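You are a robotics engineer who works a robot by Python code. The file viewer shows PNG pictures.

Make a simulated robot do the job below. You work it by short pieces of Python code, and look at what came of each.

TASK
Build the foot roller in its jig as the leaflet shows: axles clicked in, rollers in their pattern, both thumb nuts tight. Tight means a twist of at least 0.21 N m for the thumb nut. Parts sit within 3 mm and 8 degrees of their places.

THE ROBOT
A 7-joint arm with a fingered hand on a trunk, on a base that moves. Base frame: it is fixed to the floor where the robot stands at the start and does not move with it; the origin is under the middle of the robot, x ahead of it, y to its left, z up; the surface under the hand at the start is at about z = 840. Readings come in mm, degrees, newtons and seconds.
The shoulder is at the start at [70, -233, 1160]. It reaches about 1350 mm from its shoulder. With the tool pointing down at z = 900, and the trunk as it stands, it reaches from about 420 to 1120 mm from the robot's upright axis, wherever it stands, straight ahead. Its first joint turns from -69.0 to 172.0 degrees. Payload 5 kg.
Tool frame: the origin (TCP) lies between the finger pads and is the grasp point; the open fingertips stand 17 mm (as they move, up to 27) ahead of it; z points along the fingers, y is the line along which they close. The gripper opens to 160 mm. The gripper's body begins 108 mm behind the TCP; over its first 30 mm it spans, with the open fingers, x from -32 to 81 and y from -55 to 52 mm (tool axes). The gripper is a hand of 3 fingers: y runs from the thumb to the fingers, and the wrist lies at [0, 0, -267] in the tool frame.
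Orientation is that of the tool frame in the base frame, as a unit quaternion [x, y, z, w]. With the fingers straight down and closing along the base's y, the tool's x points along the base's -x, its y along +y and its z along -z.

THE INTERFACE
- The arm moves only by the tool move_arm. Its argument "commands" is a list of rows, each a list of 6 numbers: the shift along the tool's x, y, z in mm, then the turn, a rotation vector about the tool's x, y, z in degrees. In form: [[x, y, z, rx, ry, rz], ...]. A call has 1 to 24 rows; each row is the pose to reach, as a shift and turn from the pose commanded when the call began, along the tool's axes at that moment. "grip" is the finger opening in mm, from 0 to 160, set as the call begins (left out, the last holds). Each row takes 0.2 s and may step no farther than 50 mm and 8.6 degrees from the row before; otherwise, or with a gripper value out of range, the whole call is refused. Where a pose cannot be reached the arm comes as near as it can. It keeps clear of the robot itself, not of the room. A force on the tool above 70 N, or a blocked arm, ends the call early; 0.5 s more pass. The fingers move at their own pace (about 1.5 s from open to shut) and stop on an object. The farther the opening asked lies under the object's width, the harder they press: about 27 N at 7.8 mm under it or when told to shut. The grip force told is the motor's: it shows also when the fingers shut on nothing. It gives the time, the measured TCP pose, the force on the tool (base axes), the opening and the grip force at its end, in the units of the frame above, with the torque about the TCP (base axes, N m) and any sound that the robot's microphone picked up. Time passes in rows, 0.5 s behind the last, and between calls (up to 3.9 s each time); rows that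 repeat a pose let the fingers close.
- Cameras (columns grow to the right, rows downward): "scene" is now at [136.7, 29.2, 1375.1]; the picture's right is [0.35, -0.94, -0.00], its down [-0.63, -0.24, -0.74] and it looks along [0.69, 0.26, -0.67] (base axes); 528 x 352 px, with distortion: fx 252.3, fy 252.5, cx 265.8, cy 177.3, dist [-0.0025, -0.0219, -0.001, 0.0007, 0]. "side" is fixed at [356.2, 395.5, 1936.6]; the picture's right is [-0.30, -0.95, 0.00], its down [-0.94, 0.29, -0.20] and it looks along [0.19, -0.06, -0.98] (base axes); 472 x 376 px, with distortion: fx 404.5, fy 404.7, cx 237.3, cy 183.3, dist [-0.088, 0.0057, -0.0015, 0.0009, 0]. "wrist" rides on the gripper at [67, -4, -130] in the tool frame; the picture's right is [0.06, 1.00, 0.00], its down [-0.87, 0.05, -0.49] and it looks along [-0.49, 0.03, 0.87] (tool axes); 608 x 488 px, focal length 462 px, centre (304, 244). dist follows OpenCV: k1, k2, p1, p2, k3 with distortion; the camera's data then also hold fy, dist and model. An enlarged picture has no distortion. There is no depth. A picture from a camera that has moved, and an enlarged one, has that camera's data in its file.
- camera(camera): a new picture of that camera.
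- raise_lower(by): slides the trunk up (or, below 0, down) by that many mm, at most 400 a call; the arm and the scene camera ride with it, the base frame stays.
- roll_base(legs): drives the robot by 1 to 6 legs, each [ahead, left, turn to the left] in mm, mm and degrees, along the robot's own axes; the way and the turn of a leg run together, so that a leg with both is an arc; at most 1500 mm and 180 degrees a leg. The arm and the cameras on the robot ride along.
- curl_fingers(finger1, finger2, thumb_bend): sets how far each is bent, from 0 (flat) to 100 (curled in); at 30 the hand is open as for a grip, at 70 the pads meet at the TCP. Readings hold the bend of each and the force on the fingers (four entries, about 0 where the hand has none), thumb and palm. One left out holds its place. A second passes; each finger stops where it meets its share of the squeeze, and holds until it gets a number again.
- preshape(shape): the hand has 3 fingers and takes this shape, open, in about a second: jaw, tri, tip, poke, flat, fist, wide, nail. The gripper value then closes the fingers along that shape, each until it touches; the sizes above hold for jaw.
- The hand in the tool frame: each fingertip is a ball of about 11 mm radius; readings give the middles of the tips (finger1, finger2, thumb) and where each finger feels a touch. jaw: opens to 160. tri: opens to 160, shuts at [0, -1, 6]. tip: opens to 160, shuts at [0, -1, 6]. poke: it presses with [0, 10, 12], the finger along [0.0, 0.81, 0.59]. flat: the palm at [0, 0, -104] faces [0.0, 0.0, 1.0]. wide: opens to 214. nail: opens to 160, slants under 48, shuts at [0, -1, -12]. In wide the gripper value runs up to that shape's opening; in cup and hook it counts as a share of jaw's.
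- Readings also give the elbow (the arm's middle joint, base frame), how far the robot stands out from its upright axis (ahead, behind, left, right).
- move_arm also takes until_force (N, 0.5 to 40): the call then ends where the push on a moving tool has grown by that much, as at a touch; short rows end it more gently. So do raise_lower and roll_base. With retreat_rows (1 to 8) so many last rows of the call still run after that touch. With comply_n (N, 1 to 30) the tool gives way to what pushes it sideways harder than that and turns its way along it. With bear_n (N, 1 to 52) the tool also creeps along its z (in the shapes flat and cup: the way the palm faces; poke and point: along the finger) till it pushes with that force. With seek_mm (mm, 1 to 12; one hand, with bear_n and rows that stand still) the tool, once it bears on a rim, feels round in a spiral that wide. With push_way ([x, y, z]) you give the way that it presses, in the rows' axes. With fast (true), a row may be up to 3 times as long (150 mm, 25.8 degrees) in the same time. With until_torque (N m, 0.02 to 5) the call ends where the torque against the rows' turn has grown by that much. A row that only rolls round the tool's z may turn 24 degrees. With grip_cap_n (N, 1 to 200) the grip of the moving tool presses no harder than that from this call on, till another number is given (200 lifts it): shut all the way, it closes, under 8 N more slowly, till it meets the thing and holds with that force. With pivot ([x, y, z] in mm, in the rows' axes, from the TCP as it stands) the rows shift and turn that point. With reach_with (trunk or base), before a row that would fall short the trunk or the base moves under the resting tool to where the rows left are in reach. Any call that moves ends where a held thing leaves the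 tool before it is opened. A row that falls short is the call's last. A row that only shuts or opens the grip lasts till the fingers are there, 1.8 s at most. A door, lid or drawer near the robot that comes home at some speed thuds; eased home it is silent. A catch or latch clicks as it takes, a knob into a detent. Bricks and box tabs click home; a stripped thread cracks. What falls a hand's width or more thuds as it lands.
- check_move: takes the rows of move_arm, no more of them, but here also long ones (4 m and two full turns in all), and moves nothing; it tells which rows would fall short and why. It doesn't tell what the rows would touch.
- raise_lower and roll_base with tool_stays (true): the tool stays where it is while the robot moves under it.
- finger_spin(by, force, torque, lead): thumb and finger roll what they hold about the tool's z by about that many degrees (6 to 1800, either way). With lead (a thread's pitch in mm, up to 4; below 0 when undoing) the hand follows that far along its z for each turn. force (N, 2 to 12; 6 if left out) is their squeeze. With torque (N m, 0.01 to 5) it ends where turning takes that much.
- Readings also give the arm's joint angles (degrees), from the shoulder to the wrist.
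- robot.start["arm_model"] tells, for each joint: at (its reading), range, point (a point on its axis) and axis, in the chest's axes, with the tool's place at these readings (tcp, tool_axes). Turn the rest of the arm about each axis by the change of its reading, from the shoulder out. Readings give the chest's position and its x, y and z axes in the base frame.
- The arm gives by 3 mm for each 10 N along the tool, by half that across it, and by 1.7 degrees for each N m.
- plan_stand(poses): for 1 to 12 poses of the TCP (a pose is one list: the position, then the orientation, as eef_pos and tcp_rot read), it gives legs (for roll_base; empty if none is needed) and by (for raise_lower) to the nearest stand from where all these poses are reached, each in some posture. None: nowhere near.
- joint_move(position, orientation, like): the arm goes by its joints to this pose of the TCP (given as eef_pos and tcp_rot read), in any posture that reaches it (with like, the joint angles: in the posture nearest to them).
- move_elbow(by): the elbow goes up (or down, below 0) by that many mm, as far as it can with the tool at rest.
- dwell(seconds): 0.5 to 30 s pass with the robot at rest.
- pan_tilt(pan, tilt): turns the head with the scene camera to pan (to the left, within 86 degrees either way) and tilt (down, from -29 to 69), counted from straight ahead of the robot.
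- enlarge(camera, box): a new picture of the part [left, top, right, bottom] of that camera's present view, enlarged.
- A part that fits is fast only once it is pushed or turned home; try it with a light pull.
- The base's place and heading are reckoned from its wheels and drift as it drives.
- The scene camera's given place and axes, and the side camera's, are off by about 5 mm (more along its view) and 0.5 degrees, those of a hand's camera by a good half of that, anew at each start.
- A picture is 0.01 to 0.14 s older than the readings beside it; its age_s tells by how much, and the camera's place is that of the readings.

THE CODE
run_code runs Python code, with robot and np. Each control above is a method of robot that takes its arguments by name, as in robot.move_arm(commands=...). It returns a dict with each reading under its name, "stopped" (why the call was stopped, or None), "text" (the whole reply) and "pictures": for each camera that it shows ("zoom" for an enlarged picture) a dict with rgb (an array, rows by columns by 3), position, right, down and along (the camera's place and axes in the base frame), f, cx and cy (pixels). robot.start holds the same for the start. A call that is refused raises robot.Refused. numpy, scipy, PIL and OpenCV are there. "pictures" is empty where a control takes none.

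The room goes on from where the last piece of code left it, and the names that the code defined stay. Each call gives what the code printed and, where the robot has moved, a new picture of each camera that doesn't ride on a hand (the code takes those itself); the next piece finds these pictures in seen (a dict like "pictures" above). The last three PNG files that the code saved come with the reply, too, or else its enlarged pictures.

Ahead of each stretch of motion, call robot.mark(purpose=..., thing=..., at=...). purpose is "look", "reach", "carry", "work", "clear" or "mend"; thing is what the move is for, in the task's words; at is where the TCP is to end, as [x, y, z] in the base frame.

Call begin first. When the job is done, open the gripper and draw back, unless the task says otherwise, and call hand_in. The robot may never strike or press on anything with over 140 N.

Request:
begin()

```text
The code runs in /workdir/runs/start0.
t: 0.0
eef_pos: [661.0, 207.0, 1174.8]
tcp_rot: [0.0, 1.0, 0.0, -0.001]
ft_force: [-0.7, 0.6, 0.9]
wrist_torque: [0.02, 0.0, -0.02]
finger_gap: 159.6
grasp_force: 0.0
shape: jaw
bend: [30.0, 30.0, 30.0]
finger forces: [0.1, 0.1, 0.0, 0.0, 0.0, 0.0]
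fingertips: [[15.2, 90.2, 6.8], [-14.5, 90.2, 7.2], [-0.5, -92.0, 5.2]]
joint angles: [131.3, 0.4, -99.8, 86.5, -83.7, 41.5, 84.8]
elbow: [498.9, -198.6, 1525.0]
trunk travel left (down, up): [-550.0, 390.0]
robot x, y, heading: [0.4, 0.7, 0.1]
stands out: [719.0, 280.0, 310.0, 306.0]
chest position: [4.6, -0.0, 1158.6]
chest axes: [[1.0, 0.0, -0.0043], [0.0, 1.0, 0.001], [0.0043, -0.001, 1.0]]
head pan, tilt: [20.7, 41.9]
at 0 s; pictures: scene, side
```

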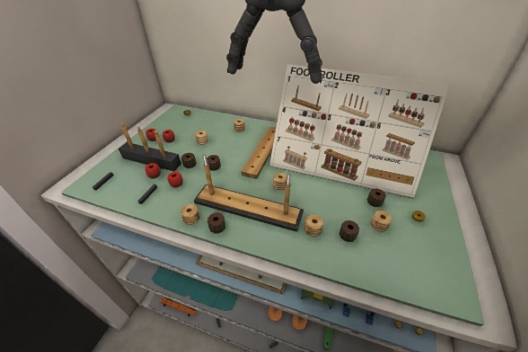

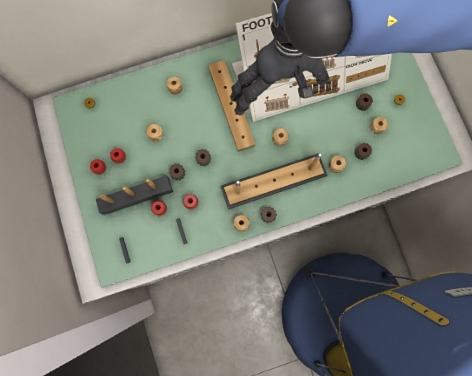

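```python
from PIL import Image
import cv2, json
print(robot.start.keys())
print(robot.start['arm_model'])
def save(p,name,scale=1):
    im=Image.fromarray(np.asarray(p['rgb']).astype(np.uint8))
    if scale!=1: im=im.resize((int(im.width*scale),int(im.height*scale)),Image.LANCZOS)
    im.save(name)
r=robot.enlarge(camera='scene',box=[265,55,455,205])
print(r['text']); z=r['pictures']['zoom']; print(z['rgb'].shape,{k:v for k,v in z.items() if k!='rgb'})
save(z,'leaf.png')
```

```text
dict_keys(['stopped', 'text', 't', 'eef_pos', 'tcp_rot', 'ft_force', 'wrist_torque', 'finger_gap', 'grasp_force', 'shape', 'bend', 'finger forces', 'fingertips', 'joint angles', 'elbow', 'trunk travel left (down, up)', 'robot x, y, heading', 'stands out', 'chest position', 'chest axes', 'head pan, tilt', 'pictures', 'arm_model'])
{'at': [131.25, 0.43, -99.79, 86.5, -83.67, 41.55, 84.79], 'range': [[-66.0, 170.0], [-23.0, 147.0], [-147.0, 147.0], [2.0, 144.0], [-84.0, 84.0], [-115.0, 115.0], [-172.0, 172.0]], 'point': [[65.0, -144.1, 1.0], [65.0, -232.1, 1.0], [191.2, -233.2, 112.7], [490.1, -198.8, 368.5], [587.4, 215.7, 358.6], [650.2, 209.9, 288.6], [650.6, 209.8, 233.6]], 'axis': [[0.0, -1.0, 0.001], [0.6626, -0.0007, -0.7489], [0.7489, -0.0068, 0.6626], [-0.652, 0.1708, 0.7387], [0.7403, -0.067, 0.6689], [0.0908, 0.9959, -0.0008], [0.0075, -0.0015, -1.0]], 'slides': [False, False, False, False, False, False, False], 'tcp': [652.2, 209.5, 21.9], 'tool_axes': [[-1.0, 0.0001, -0.0075], [0.0001, 1.0, -0.0015], [0.0075, -0.0015, -1.0]]}
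2.33 times; it has an f, cx and cy of its own
(354, 528, 3) {'position': array([ 136.7,   29.2, 1375.1]), 'right': array([ 0.3532, -0.9355, -0.0024]), 'down': array([-0.6281, -0.2352, -0.7417]), 'along': array([ 0.6933,  0.2635, -0.6707]), 'f': 588.2, 'cx': 41.2, 'cy': 288.6, 'age_s': 0.049}
at 0 s; pictures: leaf.png
```

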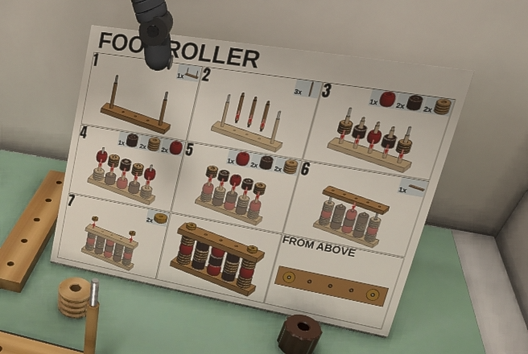

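```python
def zoom(cam,box,name=None,scale=1):
    r=robot.enlarge(camera=cam,box=[int(b) for b in box]); z=r['pictures']['zoom']
    if name: save(z,name,scale)
    return z
z=zoom('scene',[280,75,345,125],'a.png',2)
z=zoom('scene',[325,80,390,130],'b.png',2)
z=zoom('scene',[378,85,443,135],'c.png',2)
print(z['f'],z['rgb'].shape)
```

```text
1764.7 (354, 528, 3)
at 0 s; pictures: a.png, b.png, c.png
```

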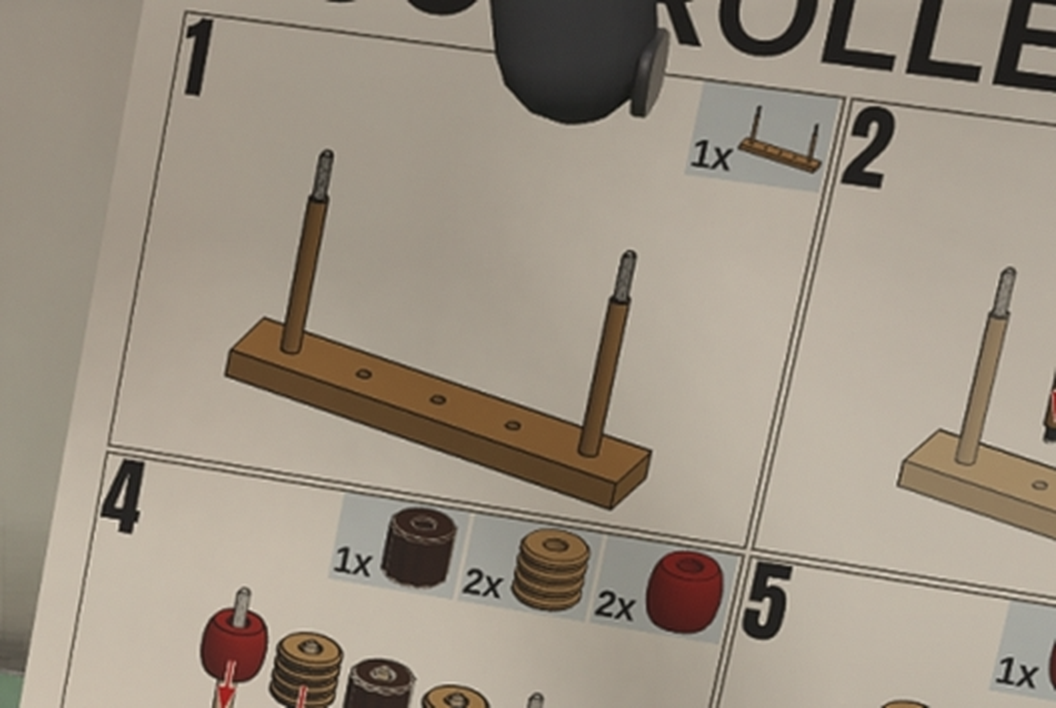

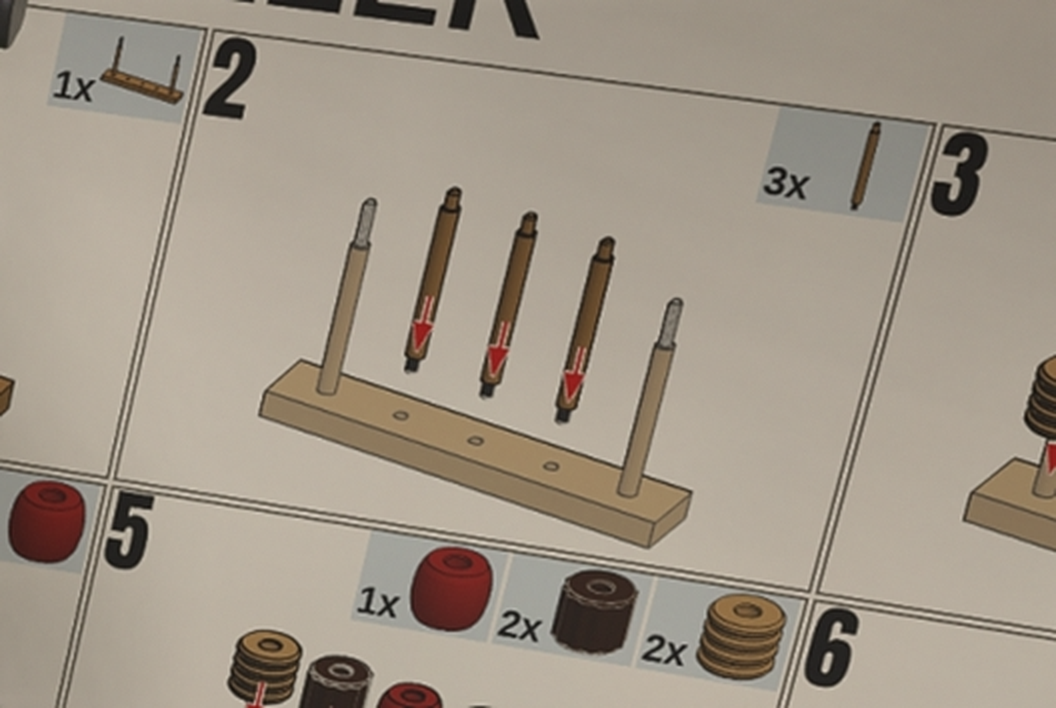

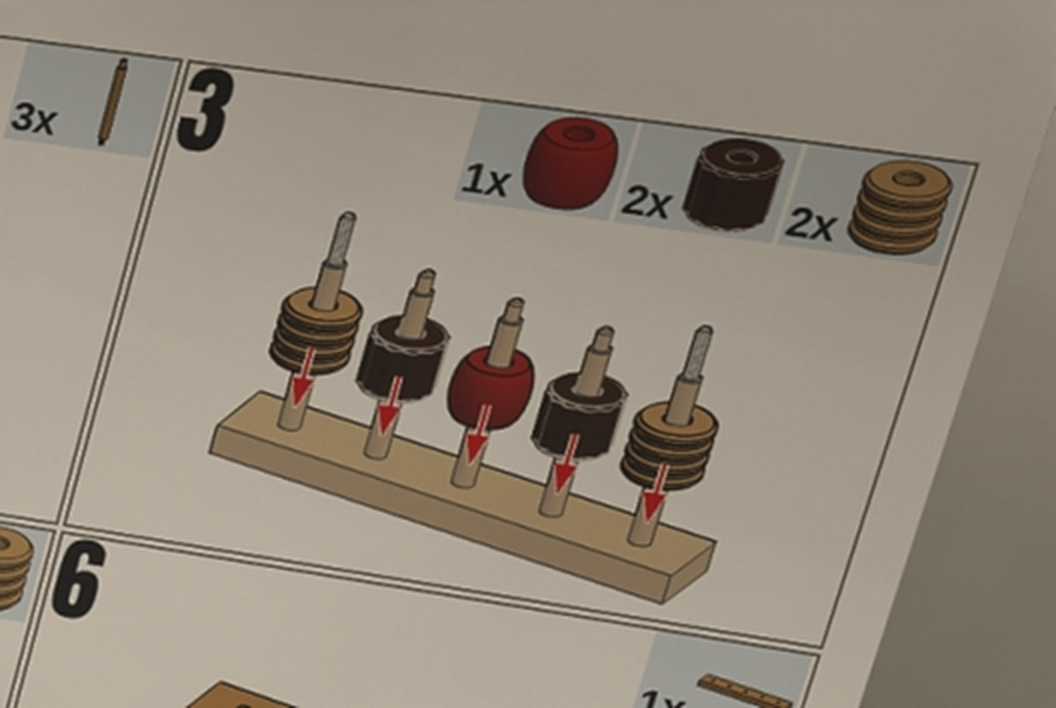

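```python
z=zoom('scene',[278,105,338,150],'a.png',2)
z=zoom('scene',[320,110,380,155],'b.png',2)
z=zoom('scene',[370,120,435,168],'c.png',2)
```

```text
at 0 s; pictures: a.png, b.png, c.png
```

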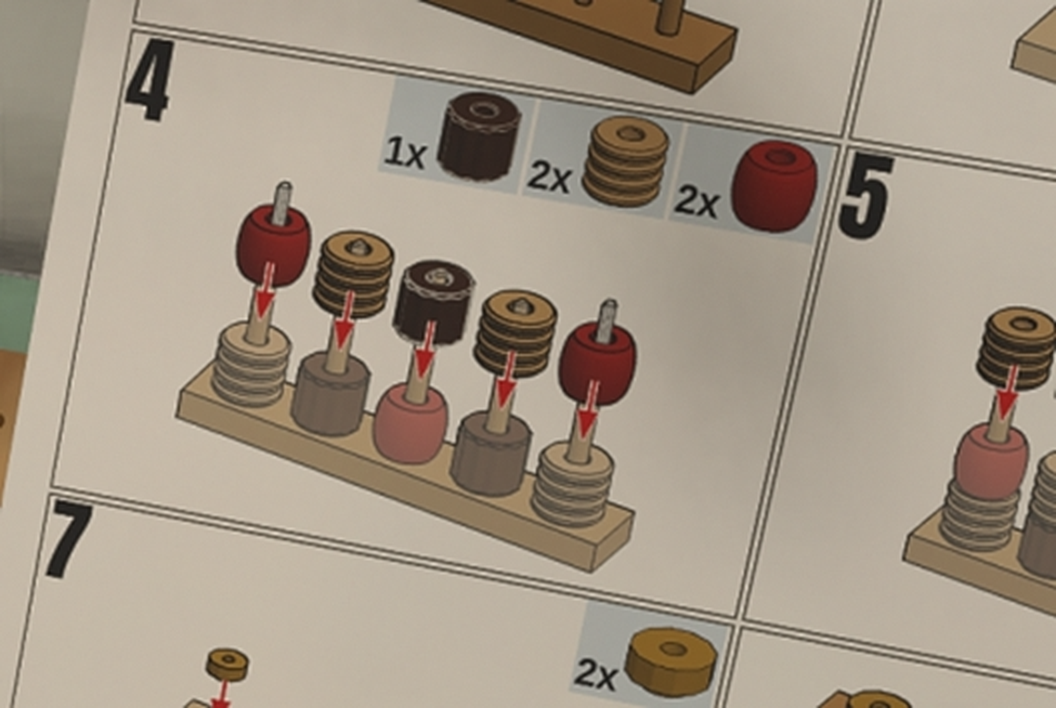

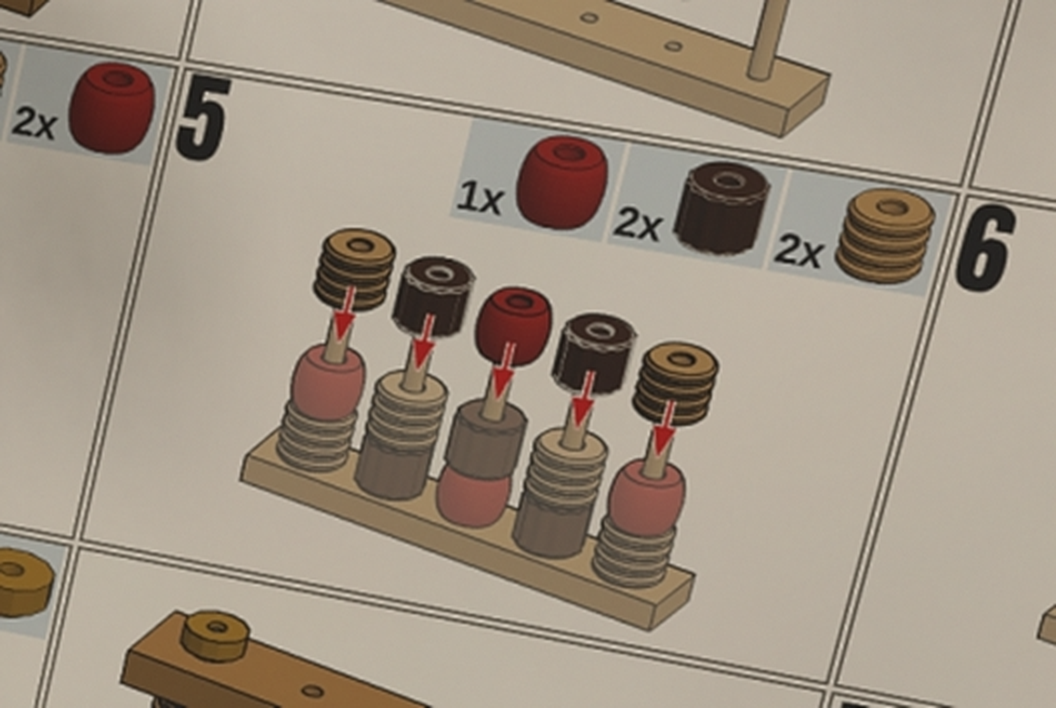

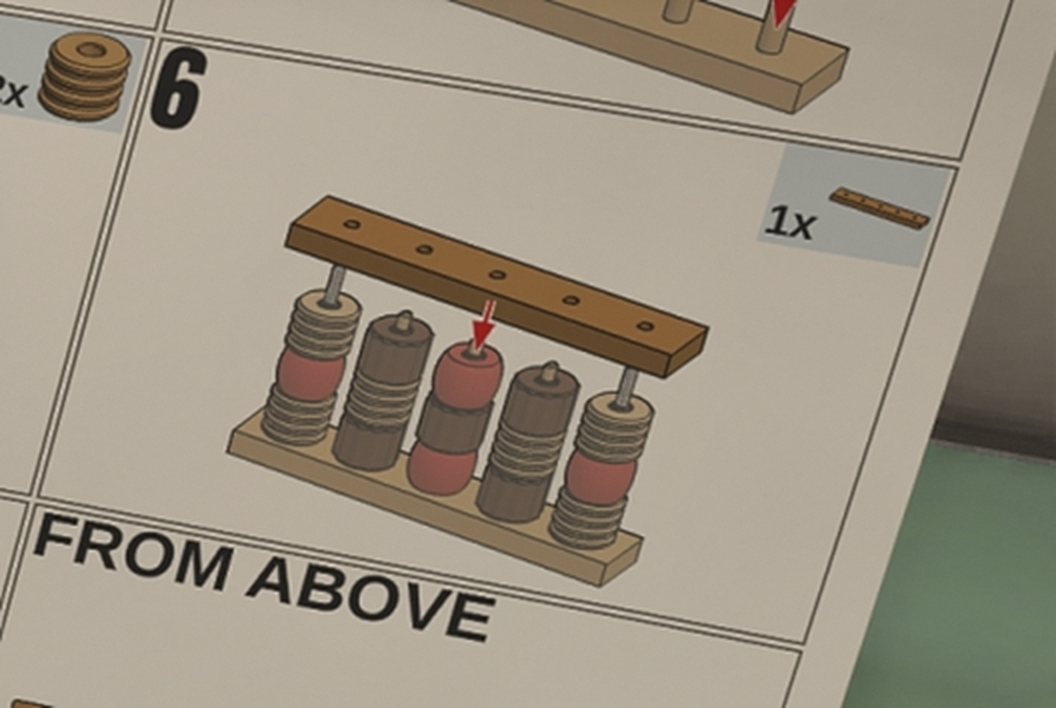

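```python
z=zoom('scene',[270,132,330,177],'a.png',2)
z=zoom('scene',[313,140,378,188],'b.png',2)
z=zoom('scene',[362,150,427,200],'c.png',2)
```

```text
at 0 s; pictures: a.png, b.png, c.png
```

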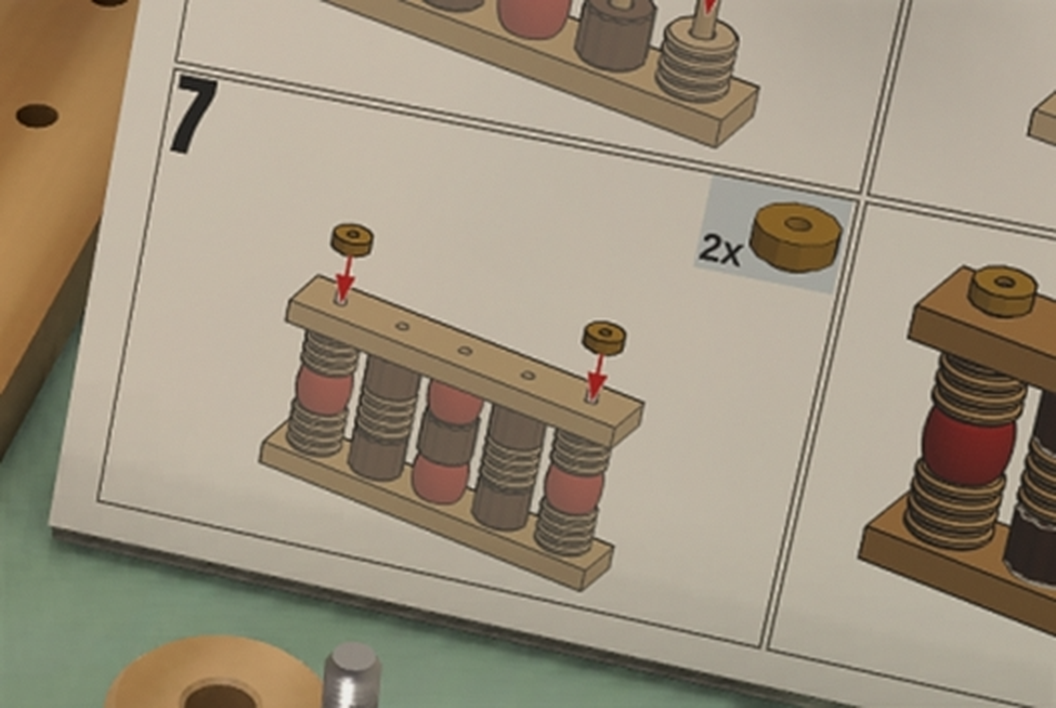

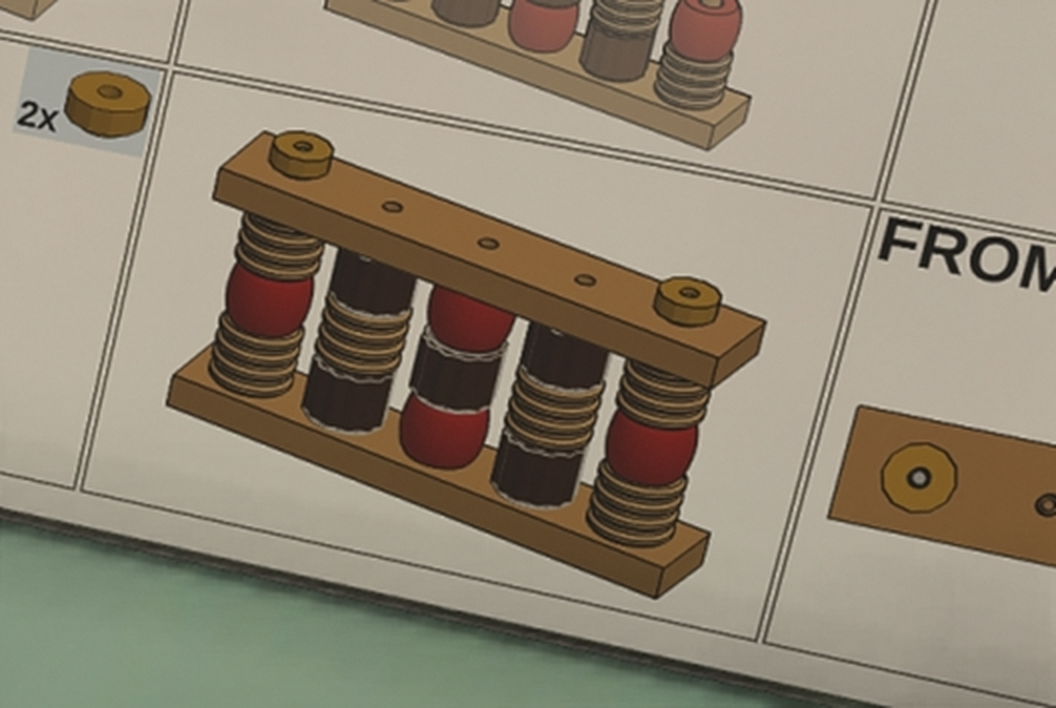

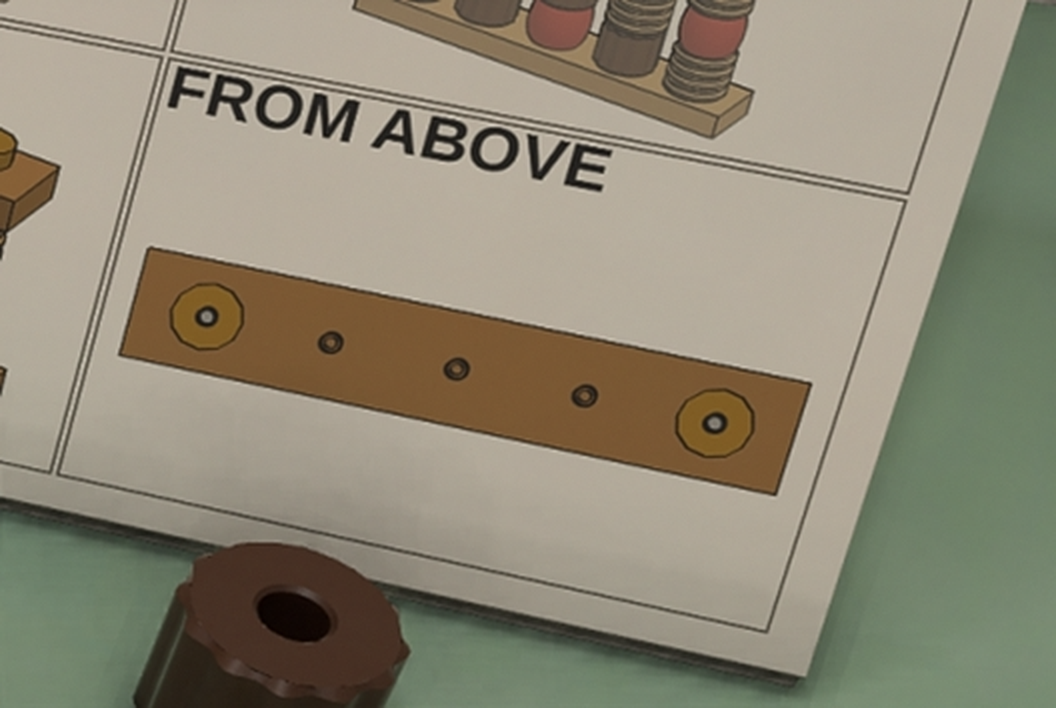

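```python
z=zoom('scene',[80,100,230,210],'a.png',2)
z=zoom('scene',[170,140,330,245],'b.png',2)
z=zoom('scene',[290,165,440,255],'c.png',2)
```

```text
at 0 s; pictures: a.png, b.png, c.png
```

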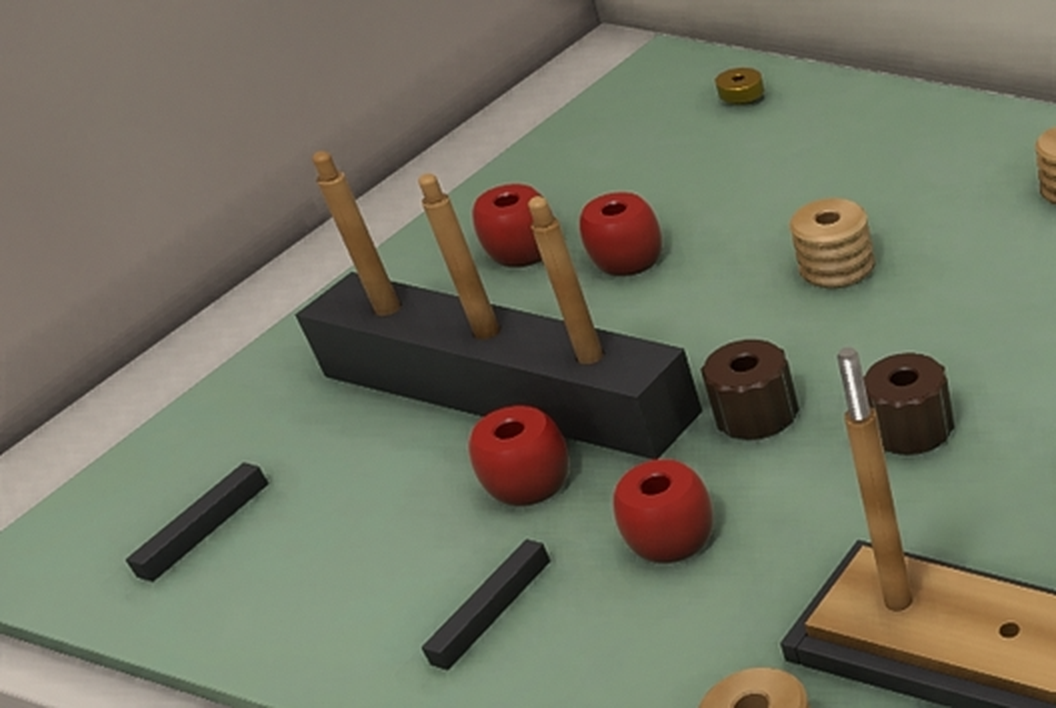

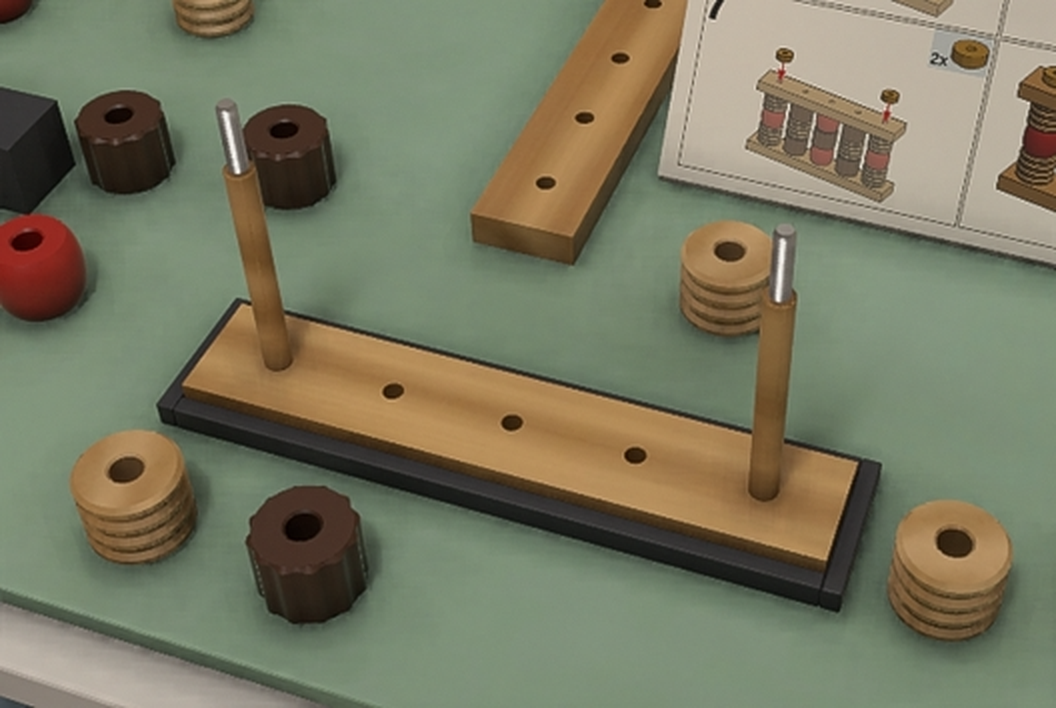

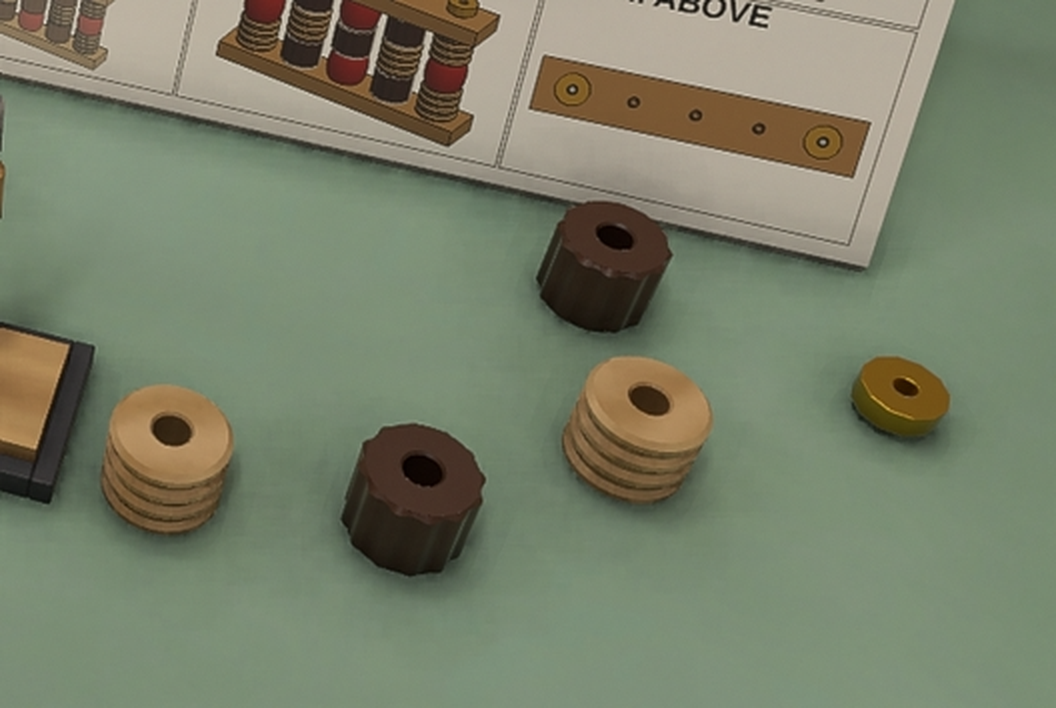

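```python
z=zoom('side',[70,70,230,275],'a.png',2)
z=zoom('side',[205,120,355,240],'b.png',2)
z=zoom('side',[300,70,430,190],'c.png',2)
print(z['rgb'].shape)
r=robot.camera(camera='wrist'); print(r['text']); w=r['pictures']['wrist']; print({k:v for k,v in w.items() if k!='rgb'})
```

```text
(376, 472, 3)
taken
{'position': array([ 595.2,  202.3, 1306.2]), 'right': array([-6.150e-02,  9.981e-01, -3.000e-04]), 'down': array([0.87  , 0.0537, 0.4903]), 'along': array([ 0.4893,  0.0298, -0.8715]), 'f': 461.7, 'cx': 304.0, 'cy': 244.0, 'age_s': 0.034}
at 0 s; pictures: a.png, b.png, c.png
```

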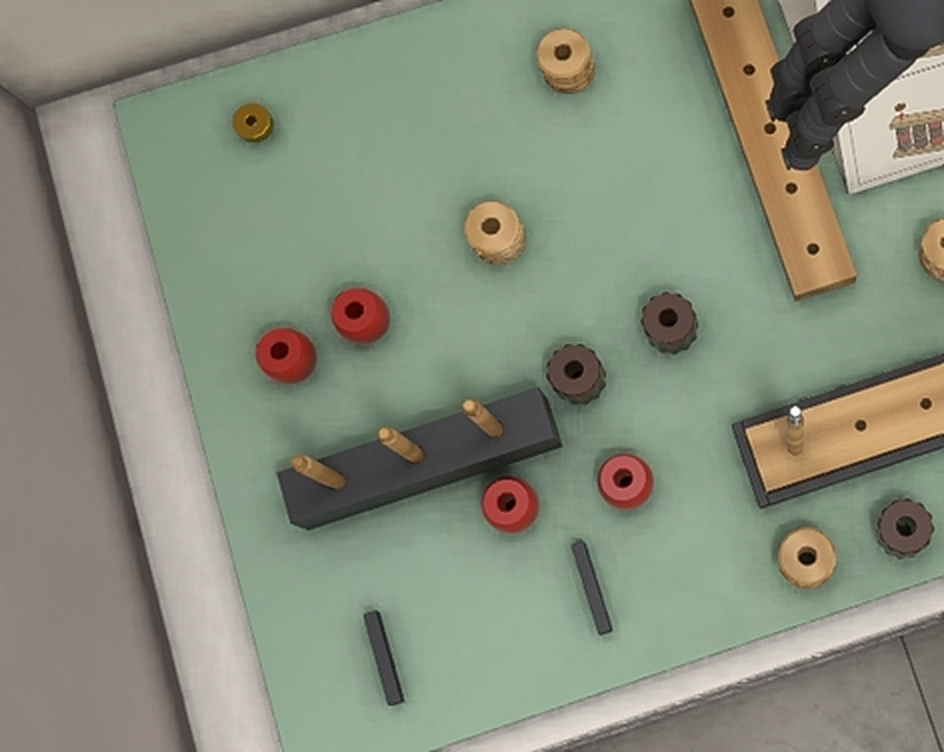

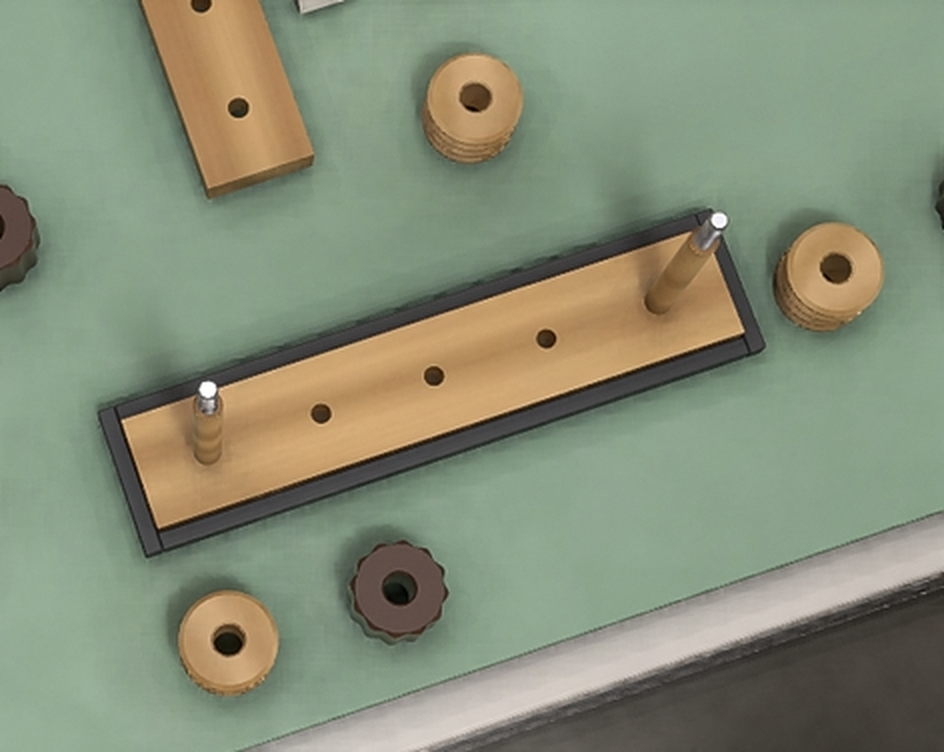

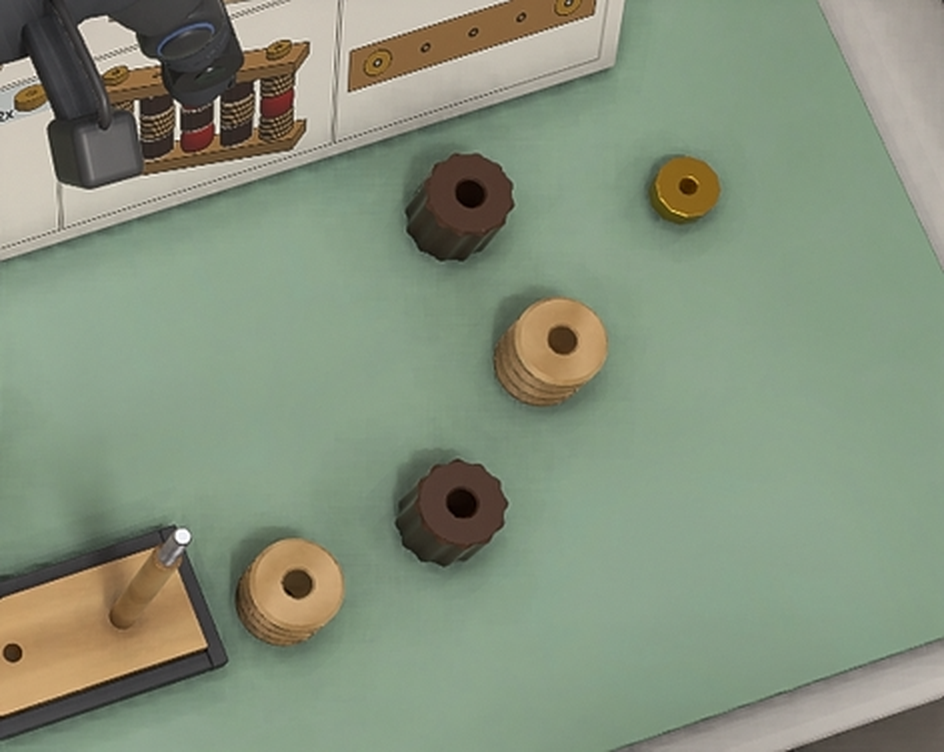

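```python
save(w,'a.png',1.5)
S0=robot.start['pictures']
print({k:{kk:vv for kk,vv in v.items() if kk!='rgb'} for k,v in S0.items()})
save(S0['scene'],'b.png',2.5); save(S0['side'],'c.png',2.5)
```

```text
{'scene': {'position': array([ 136.7,   29.2, 1375.1]), 'right': array([ 0.3532, -0.9355, -0.0024]), 'down': array([-0.6281, -0.2352, -0.7417]), 'along': array([ 0.6933,  0.2635, -0.6707]), 'f': 252.3, 'cx': 265.8, 'cy': 177.3, 'fy': 252.5, 'dist': array([-0.0025, -0.0219, -0.001 ,  0.0007,  0.    ]), 'model': 'radial', 'age_s': 0.049}, 'wrist': {'position': array([ 595.2,  202.3, 1306.2]), 'right': array([-6.150e-02,  9.981e-01, -3.000e-04]), 'down': array([0.87  , 0.0537, 0.4903]), 'along': array([ 0.4893,  0.0298, -0.8715]), 'f': 461.7, 'cx': 304.0, 'cy': 244.0, 'age_s': 0.034}, 'side': {'position': array([ 356.2,  395.5, 1936.6]), 'right': array([-0.2969, -0.9549,  0.    ]), 'down': array([-0.9363,  0.2911, -0.1964]), 'along': array([ 0.1876, -0.0583, -0.9805]), 'f': 404.5, 'cx': 237.3, 'cy': 183.3, 'fy': 404.7, 'dist': array([-0.088 ,  0.0057, -0.0015,  0.0009,  0.    ]), 'model': 'radial', 'age_s': 0.071}}
at 0 s; pictures: a.png, b.png, c.png
```

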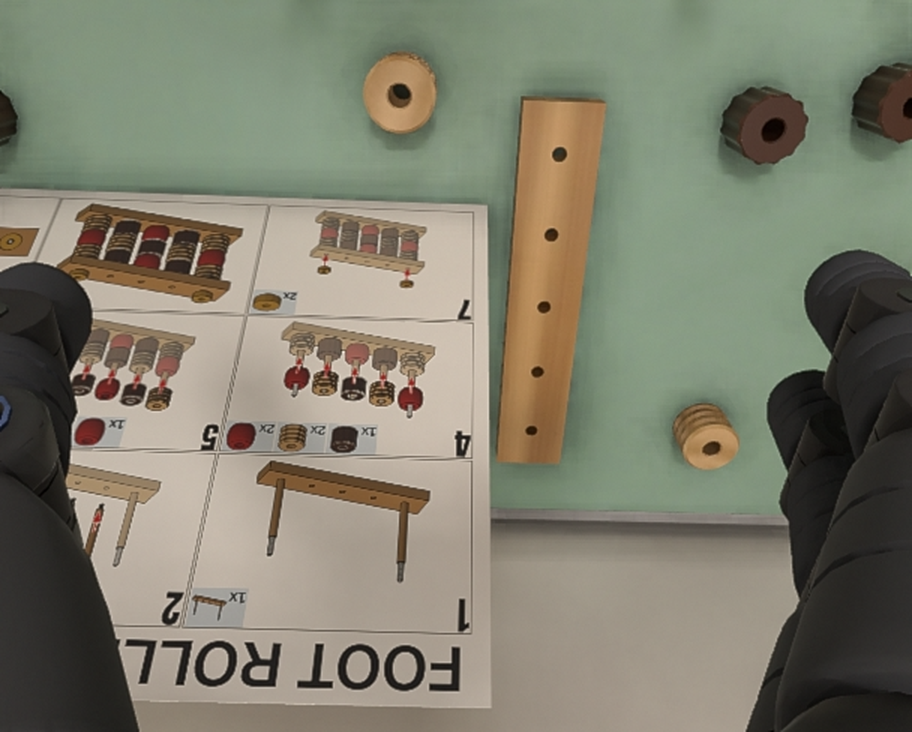

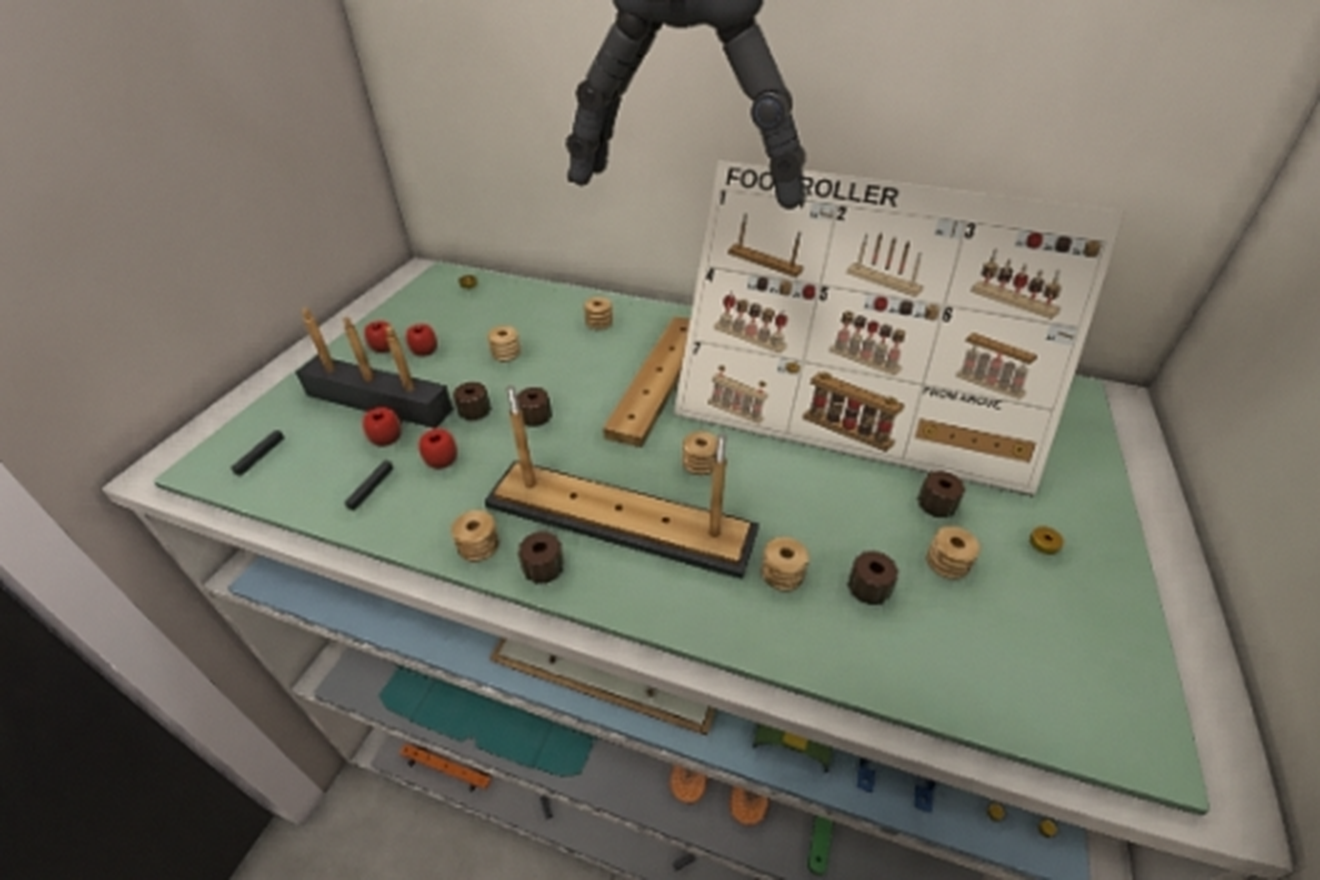

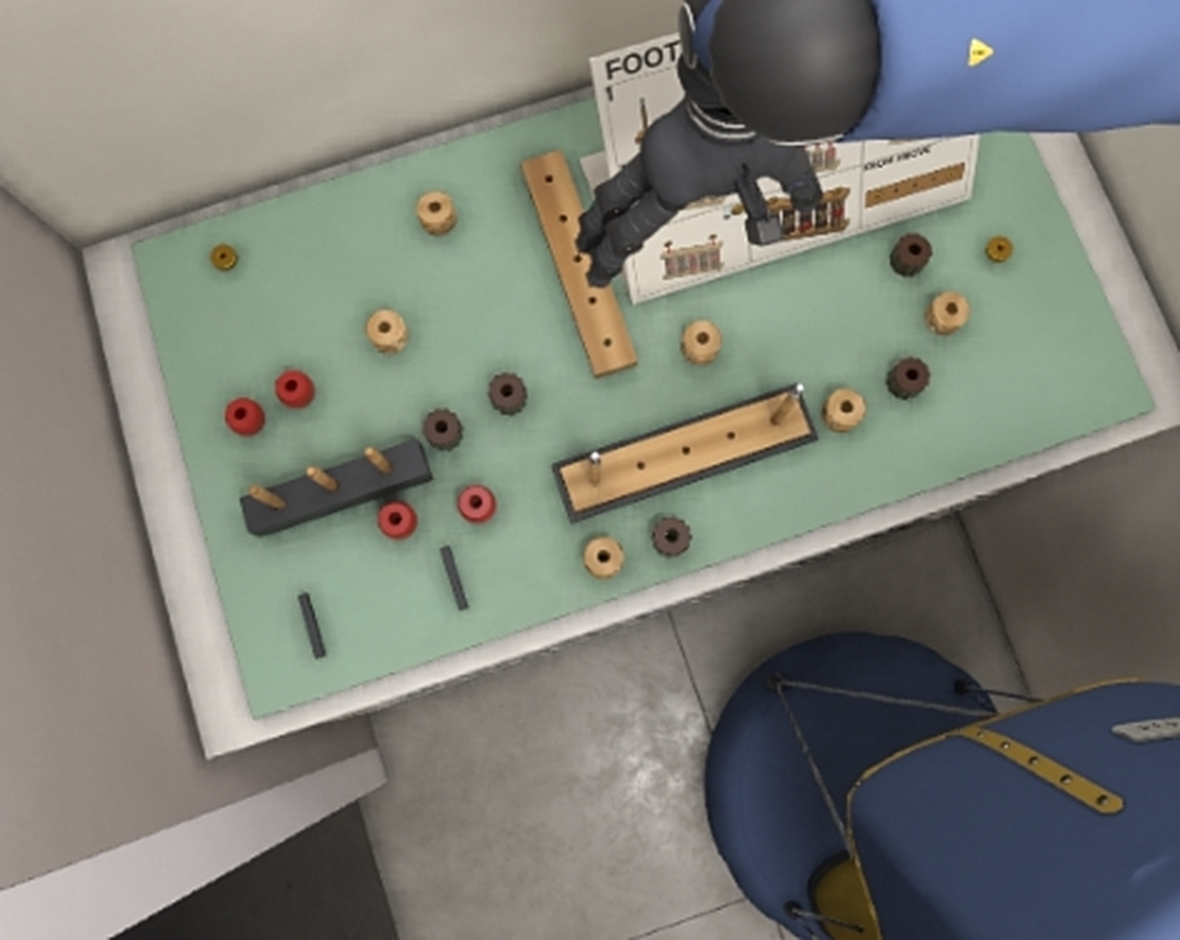

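```python
from scipy.spatial.transform import Rotation as Rot
from scipy.optimize import least_squares
np.set_printoptions(precision=2,suppress=True,linewidth=160)
def camR(p):
    M=np.array([p['right'],p['down'],p['along']],float)
    U,_,Vt=np.linalg.svd(M); return U@Vt
def ray(p,uv):
    u,v=uv; fy=p.get('fy',p['f'])
    if 'dist' in p:
        K=np.array([[p['f'],0,p['cx']],[0,fy,p['cy']],[0,0,1.]])
        x,y=cv2.undistortPoints(np.array([[[u,v]]],float),K,np.array(p['dist'],float))[0,0]
    else: x,y=(u-p['cx'])/p['f'],(v-p['cy'])/fy
    d=camR(p).T@np.array([x,y,1.]); return np.array(p['position'],float),d/np.linalg.norm(d)
def proj(p,X):
    X=np.atleast_2d(X).astype(float); c=(X-np.array(p['position']))@camR(p).T
    x=c[:,0]/c[:,2]; y=c[:,1]/c[:,2]
    if 'dist' in p:
        k1,k2,p1,p2,k3=p['dist']; r2=x*x+y*y; k=1+k1*r2+k2*r2**2+k3*r2**3
        x,y=x*k+2*p1*x*y+p2*(r2+2*x*x),y*k+p1*(r2+2*y*y)+2*p2*x*y
    o=np.c_[x*p['f']+p['cx'],y*p.get('fy',p['f'])+p['cy']]
    return o[0] if len(o)==1 else o
def onz(p,uv,z):
    o,d=ray(p,uv); return o+d*(z-o[2])/d[2]
def tri(rays):
    A=np.zeros((3,3));b=np.zeros(3)
    for o,d in rays:
        M=np.eye(3)-np.outer(d,d);A+=M;b+=M@o
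    X=np.linalg.solve(A,b); e=[np.linalg.norm((np.eye(3)-np.outer(d,d))@(X-o)) for o,d in rays]
    return X,np.array(e)
rough={ # scene px*2.5 , side px*2.5
'L1':((473,526),(603,557)),'D1':((539,547),(671,536)),'L2':((786,553),(846,407)),'D2':((876,567),(911,375)),
'L3':((957,541),(951,309)),'D3':((943,483),(914,250)),'N1':((1047,537),(1000,247)),'L4':((701,443),(702,339)),
'L5':((597,303),(435,209)),'L6':((503,333),(384,327)),'N2':((467,279),(223,256)),'R1':((436,436),(475,502)),'R2':((378,415),(395,519)),
'R3':((419,330),(292,386)),'R4':((376,327),(241,414)),'D4':((469,389),(441,427)),'D5':((533,394),(507,390)),
'H1':((573,495),(640,465)),'H2':((619,507),(686,450)),'H3':((665,520),(731,435)),'P0':((511,389),(595,457)),'P4':((722,439),(800,387)),
'A1':((390,328),(370,452)),'A2':((348,319),(311,471)),'A3':((307,310),(254,490)),
'T0':((636,413),(607,342)),'T1':((647,391),(592,300)),'T2':((660,369),(578,258)),'T3':((672,348),(563,218)),'T4':((682,329),(548,178))}
P={}
for k,(a,b) in rough.items():
    X,e=tri([ray(S0['scene'],np.array(a)/2.5),ray(S0['side'],np.array(b)/2.5)]);P[k]=X;print(k,X,e)
```

```text
L1 [453.59 354.68 892.03] [0. 0.]
D1 [453.73 280.44 891.3 ] [0.31 0.31]
L2 [530.32  56.37 890.31] [1.9 1.9]
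D2 [543.16 -25.36 890.16] [3.07 3.07]
L3 [599.63 -94.52 893.21] [3.32 3.32]
D3 [675.29 -78.3  895.35] [2.52 2.52]
N1 [ 656.83 -186.17  873.16] [2.93 2.93]
L4 [647.21 180.87 894.05] [2.01 2.01]
L5 [873.78 416.5  905.22] [1.6 1.6]
L6 [759.18 505.84 902.19] [0.92 0.92]
N2 [900.22 661.23 887.27] [0.37 0.37]
R1 [547.21 464.47 900.08] [0.63 0.63]
R2 [553.54 549.23 902.07] [0.29 0.29]
R3 [723.72 617.72 903.94] [0.26 0.26]
R4 [709.2  678.18 904.67] [1.34 1.34]
D4 [633.74 476.87 902.38] [0.23 0.23]
D5 [652.46 398.51 901.81] [1.16 1.16]
H1 [536.89 287.05 879.26] [0.29 0.29]
H2 [538.4  234.46 878.61] [0.99 0.99]
H3 [539.72 182.94 877.38] [0.85 0.85]
P0 [ 534.72  337.96 1009.53] [0.71 0.71]
P4 [ 542.54  129.85 1004.19] [0.7 0.7]
A1 [606.19 541.98 991.74] [0.1 0.1]
A2 [605.17 601.27 991.71] [0.08 0.08]
A3 [602.56 658.58 993.75] [0.68 0.68]
T0 [678.89 276.85 884.86] [4.53 4.53]
T1 [728.69 279.93 883.19] [2.05 2.05]
T2 [779.61 280.86 883.65] [1.24 1.24]
T3 [830.03 282.69 884.94] [1.59 1.59]
T4 [881.14 285.37 885.44] [0.87 0.87]
at 0 s; pictures: none, as the robot has not moved
```

```python
Z0={}
def zoom_at(cam,X,half=None,base=None):
    p=(base or S0)[cam]; u,v=proj(p,X); H,W=p['rgb'].shape[:2]
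    hw=(half or W/12); hh=hw*H/W
    return zoom(cam,[max(0,u-hw),max(0,v-hh),min(W,u+hw),min(H,v+hh)])
for k in P:
    Z0[k]={c:zoom_at(c,P[k]) for c in ('scene','side')}
print({c:(Z0['L1'][c]['f'],Z0['L1'][c]['rgb'].shape) for c in ('scene','side')})
def crop(p,X,h=70,s=2,marks=None):
    u,v=proj(p,X); u0,v0=int(round(u))-h,int(round(v))-h
    im=Image.fromarray(p['rgb'].astype(np.uint8)).crop((u0,v0,u0+2*h,v0+2*h)).resize((2*h*s,2*h*s),Image.BICUBIC)
    return np.array(im),(u0,v0)
def montage(ims,cols,name):
    h=max(i.shape[0] for i in ims);w=max(i.shape[1] for i in ims);rows=(len(ims)+cols-1)//cols
    M=np.zeros((rows*h,cols*w,3),np.uint8)
    for n,i in enumerate(ims): M[n//cols*h:n//cols*h+i.shape[0],n%cols*w:n%cols*w+i.shape[1]]=i
    Image.fromarray(M).save(name)
keys=list(P)
for c,nm in (('scene','a.png'),('side','b.png')):
    ims=[]
    for k in keys:
        im,_=crop(Z0[k][c],P[k],h=100,s=1); im=im.copy(); cv2.putText(im,k,(3,15),0,.5,(0,0,255),1); ims.append(im)
    montage(ims,6,nm)
```

```text
{'scene': (1505.4, (354, 528, 3)), 'side': (2404.5, (376, 472, 3))}
at 0 s; pictures: a.png, b.png
```

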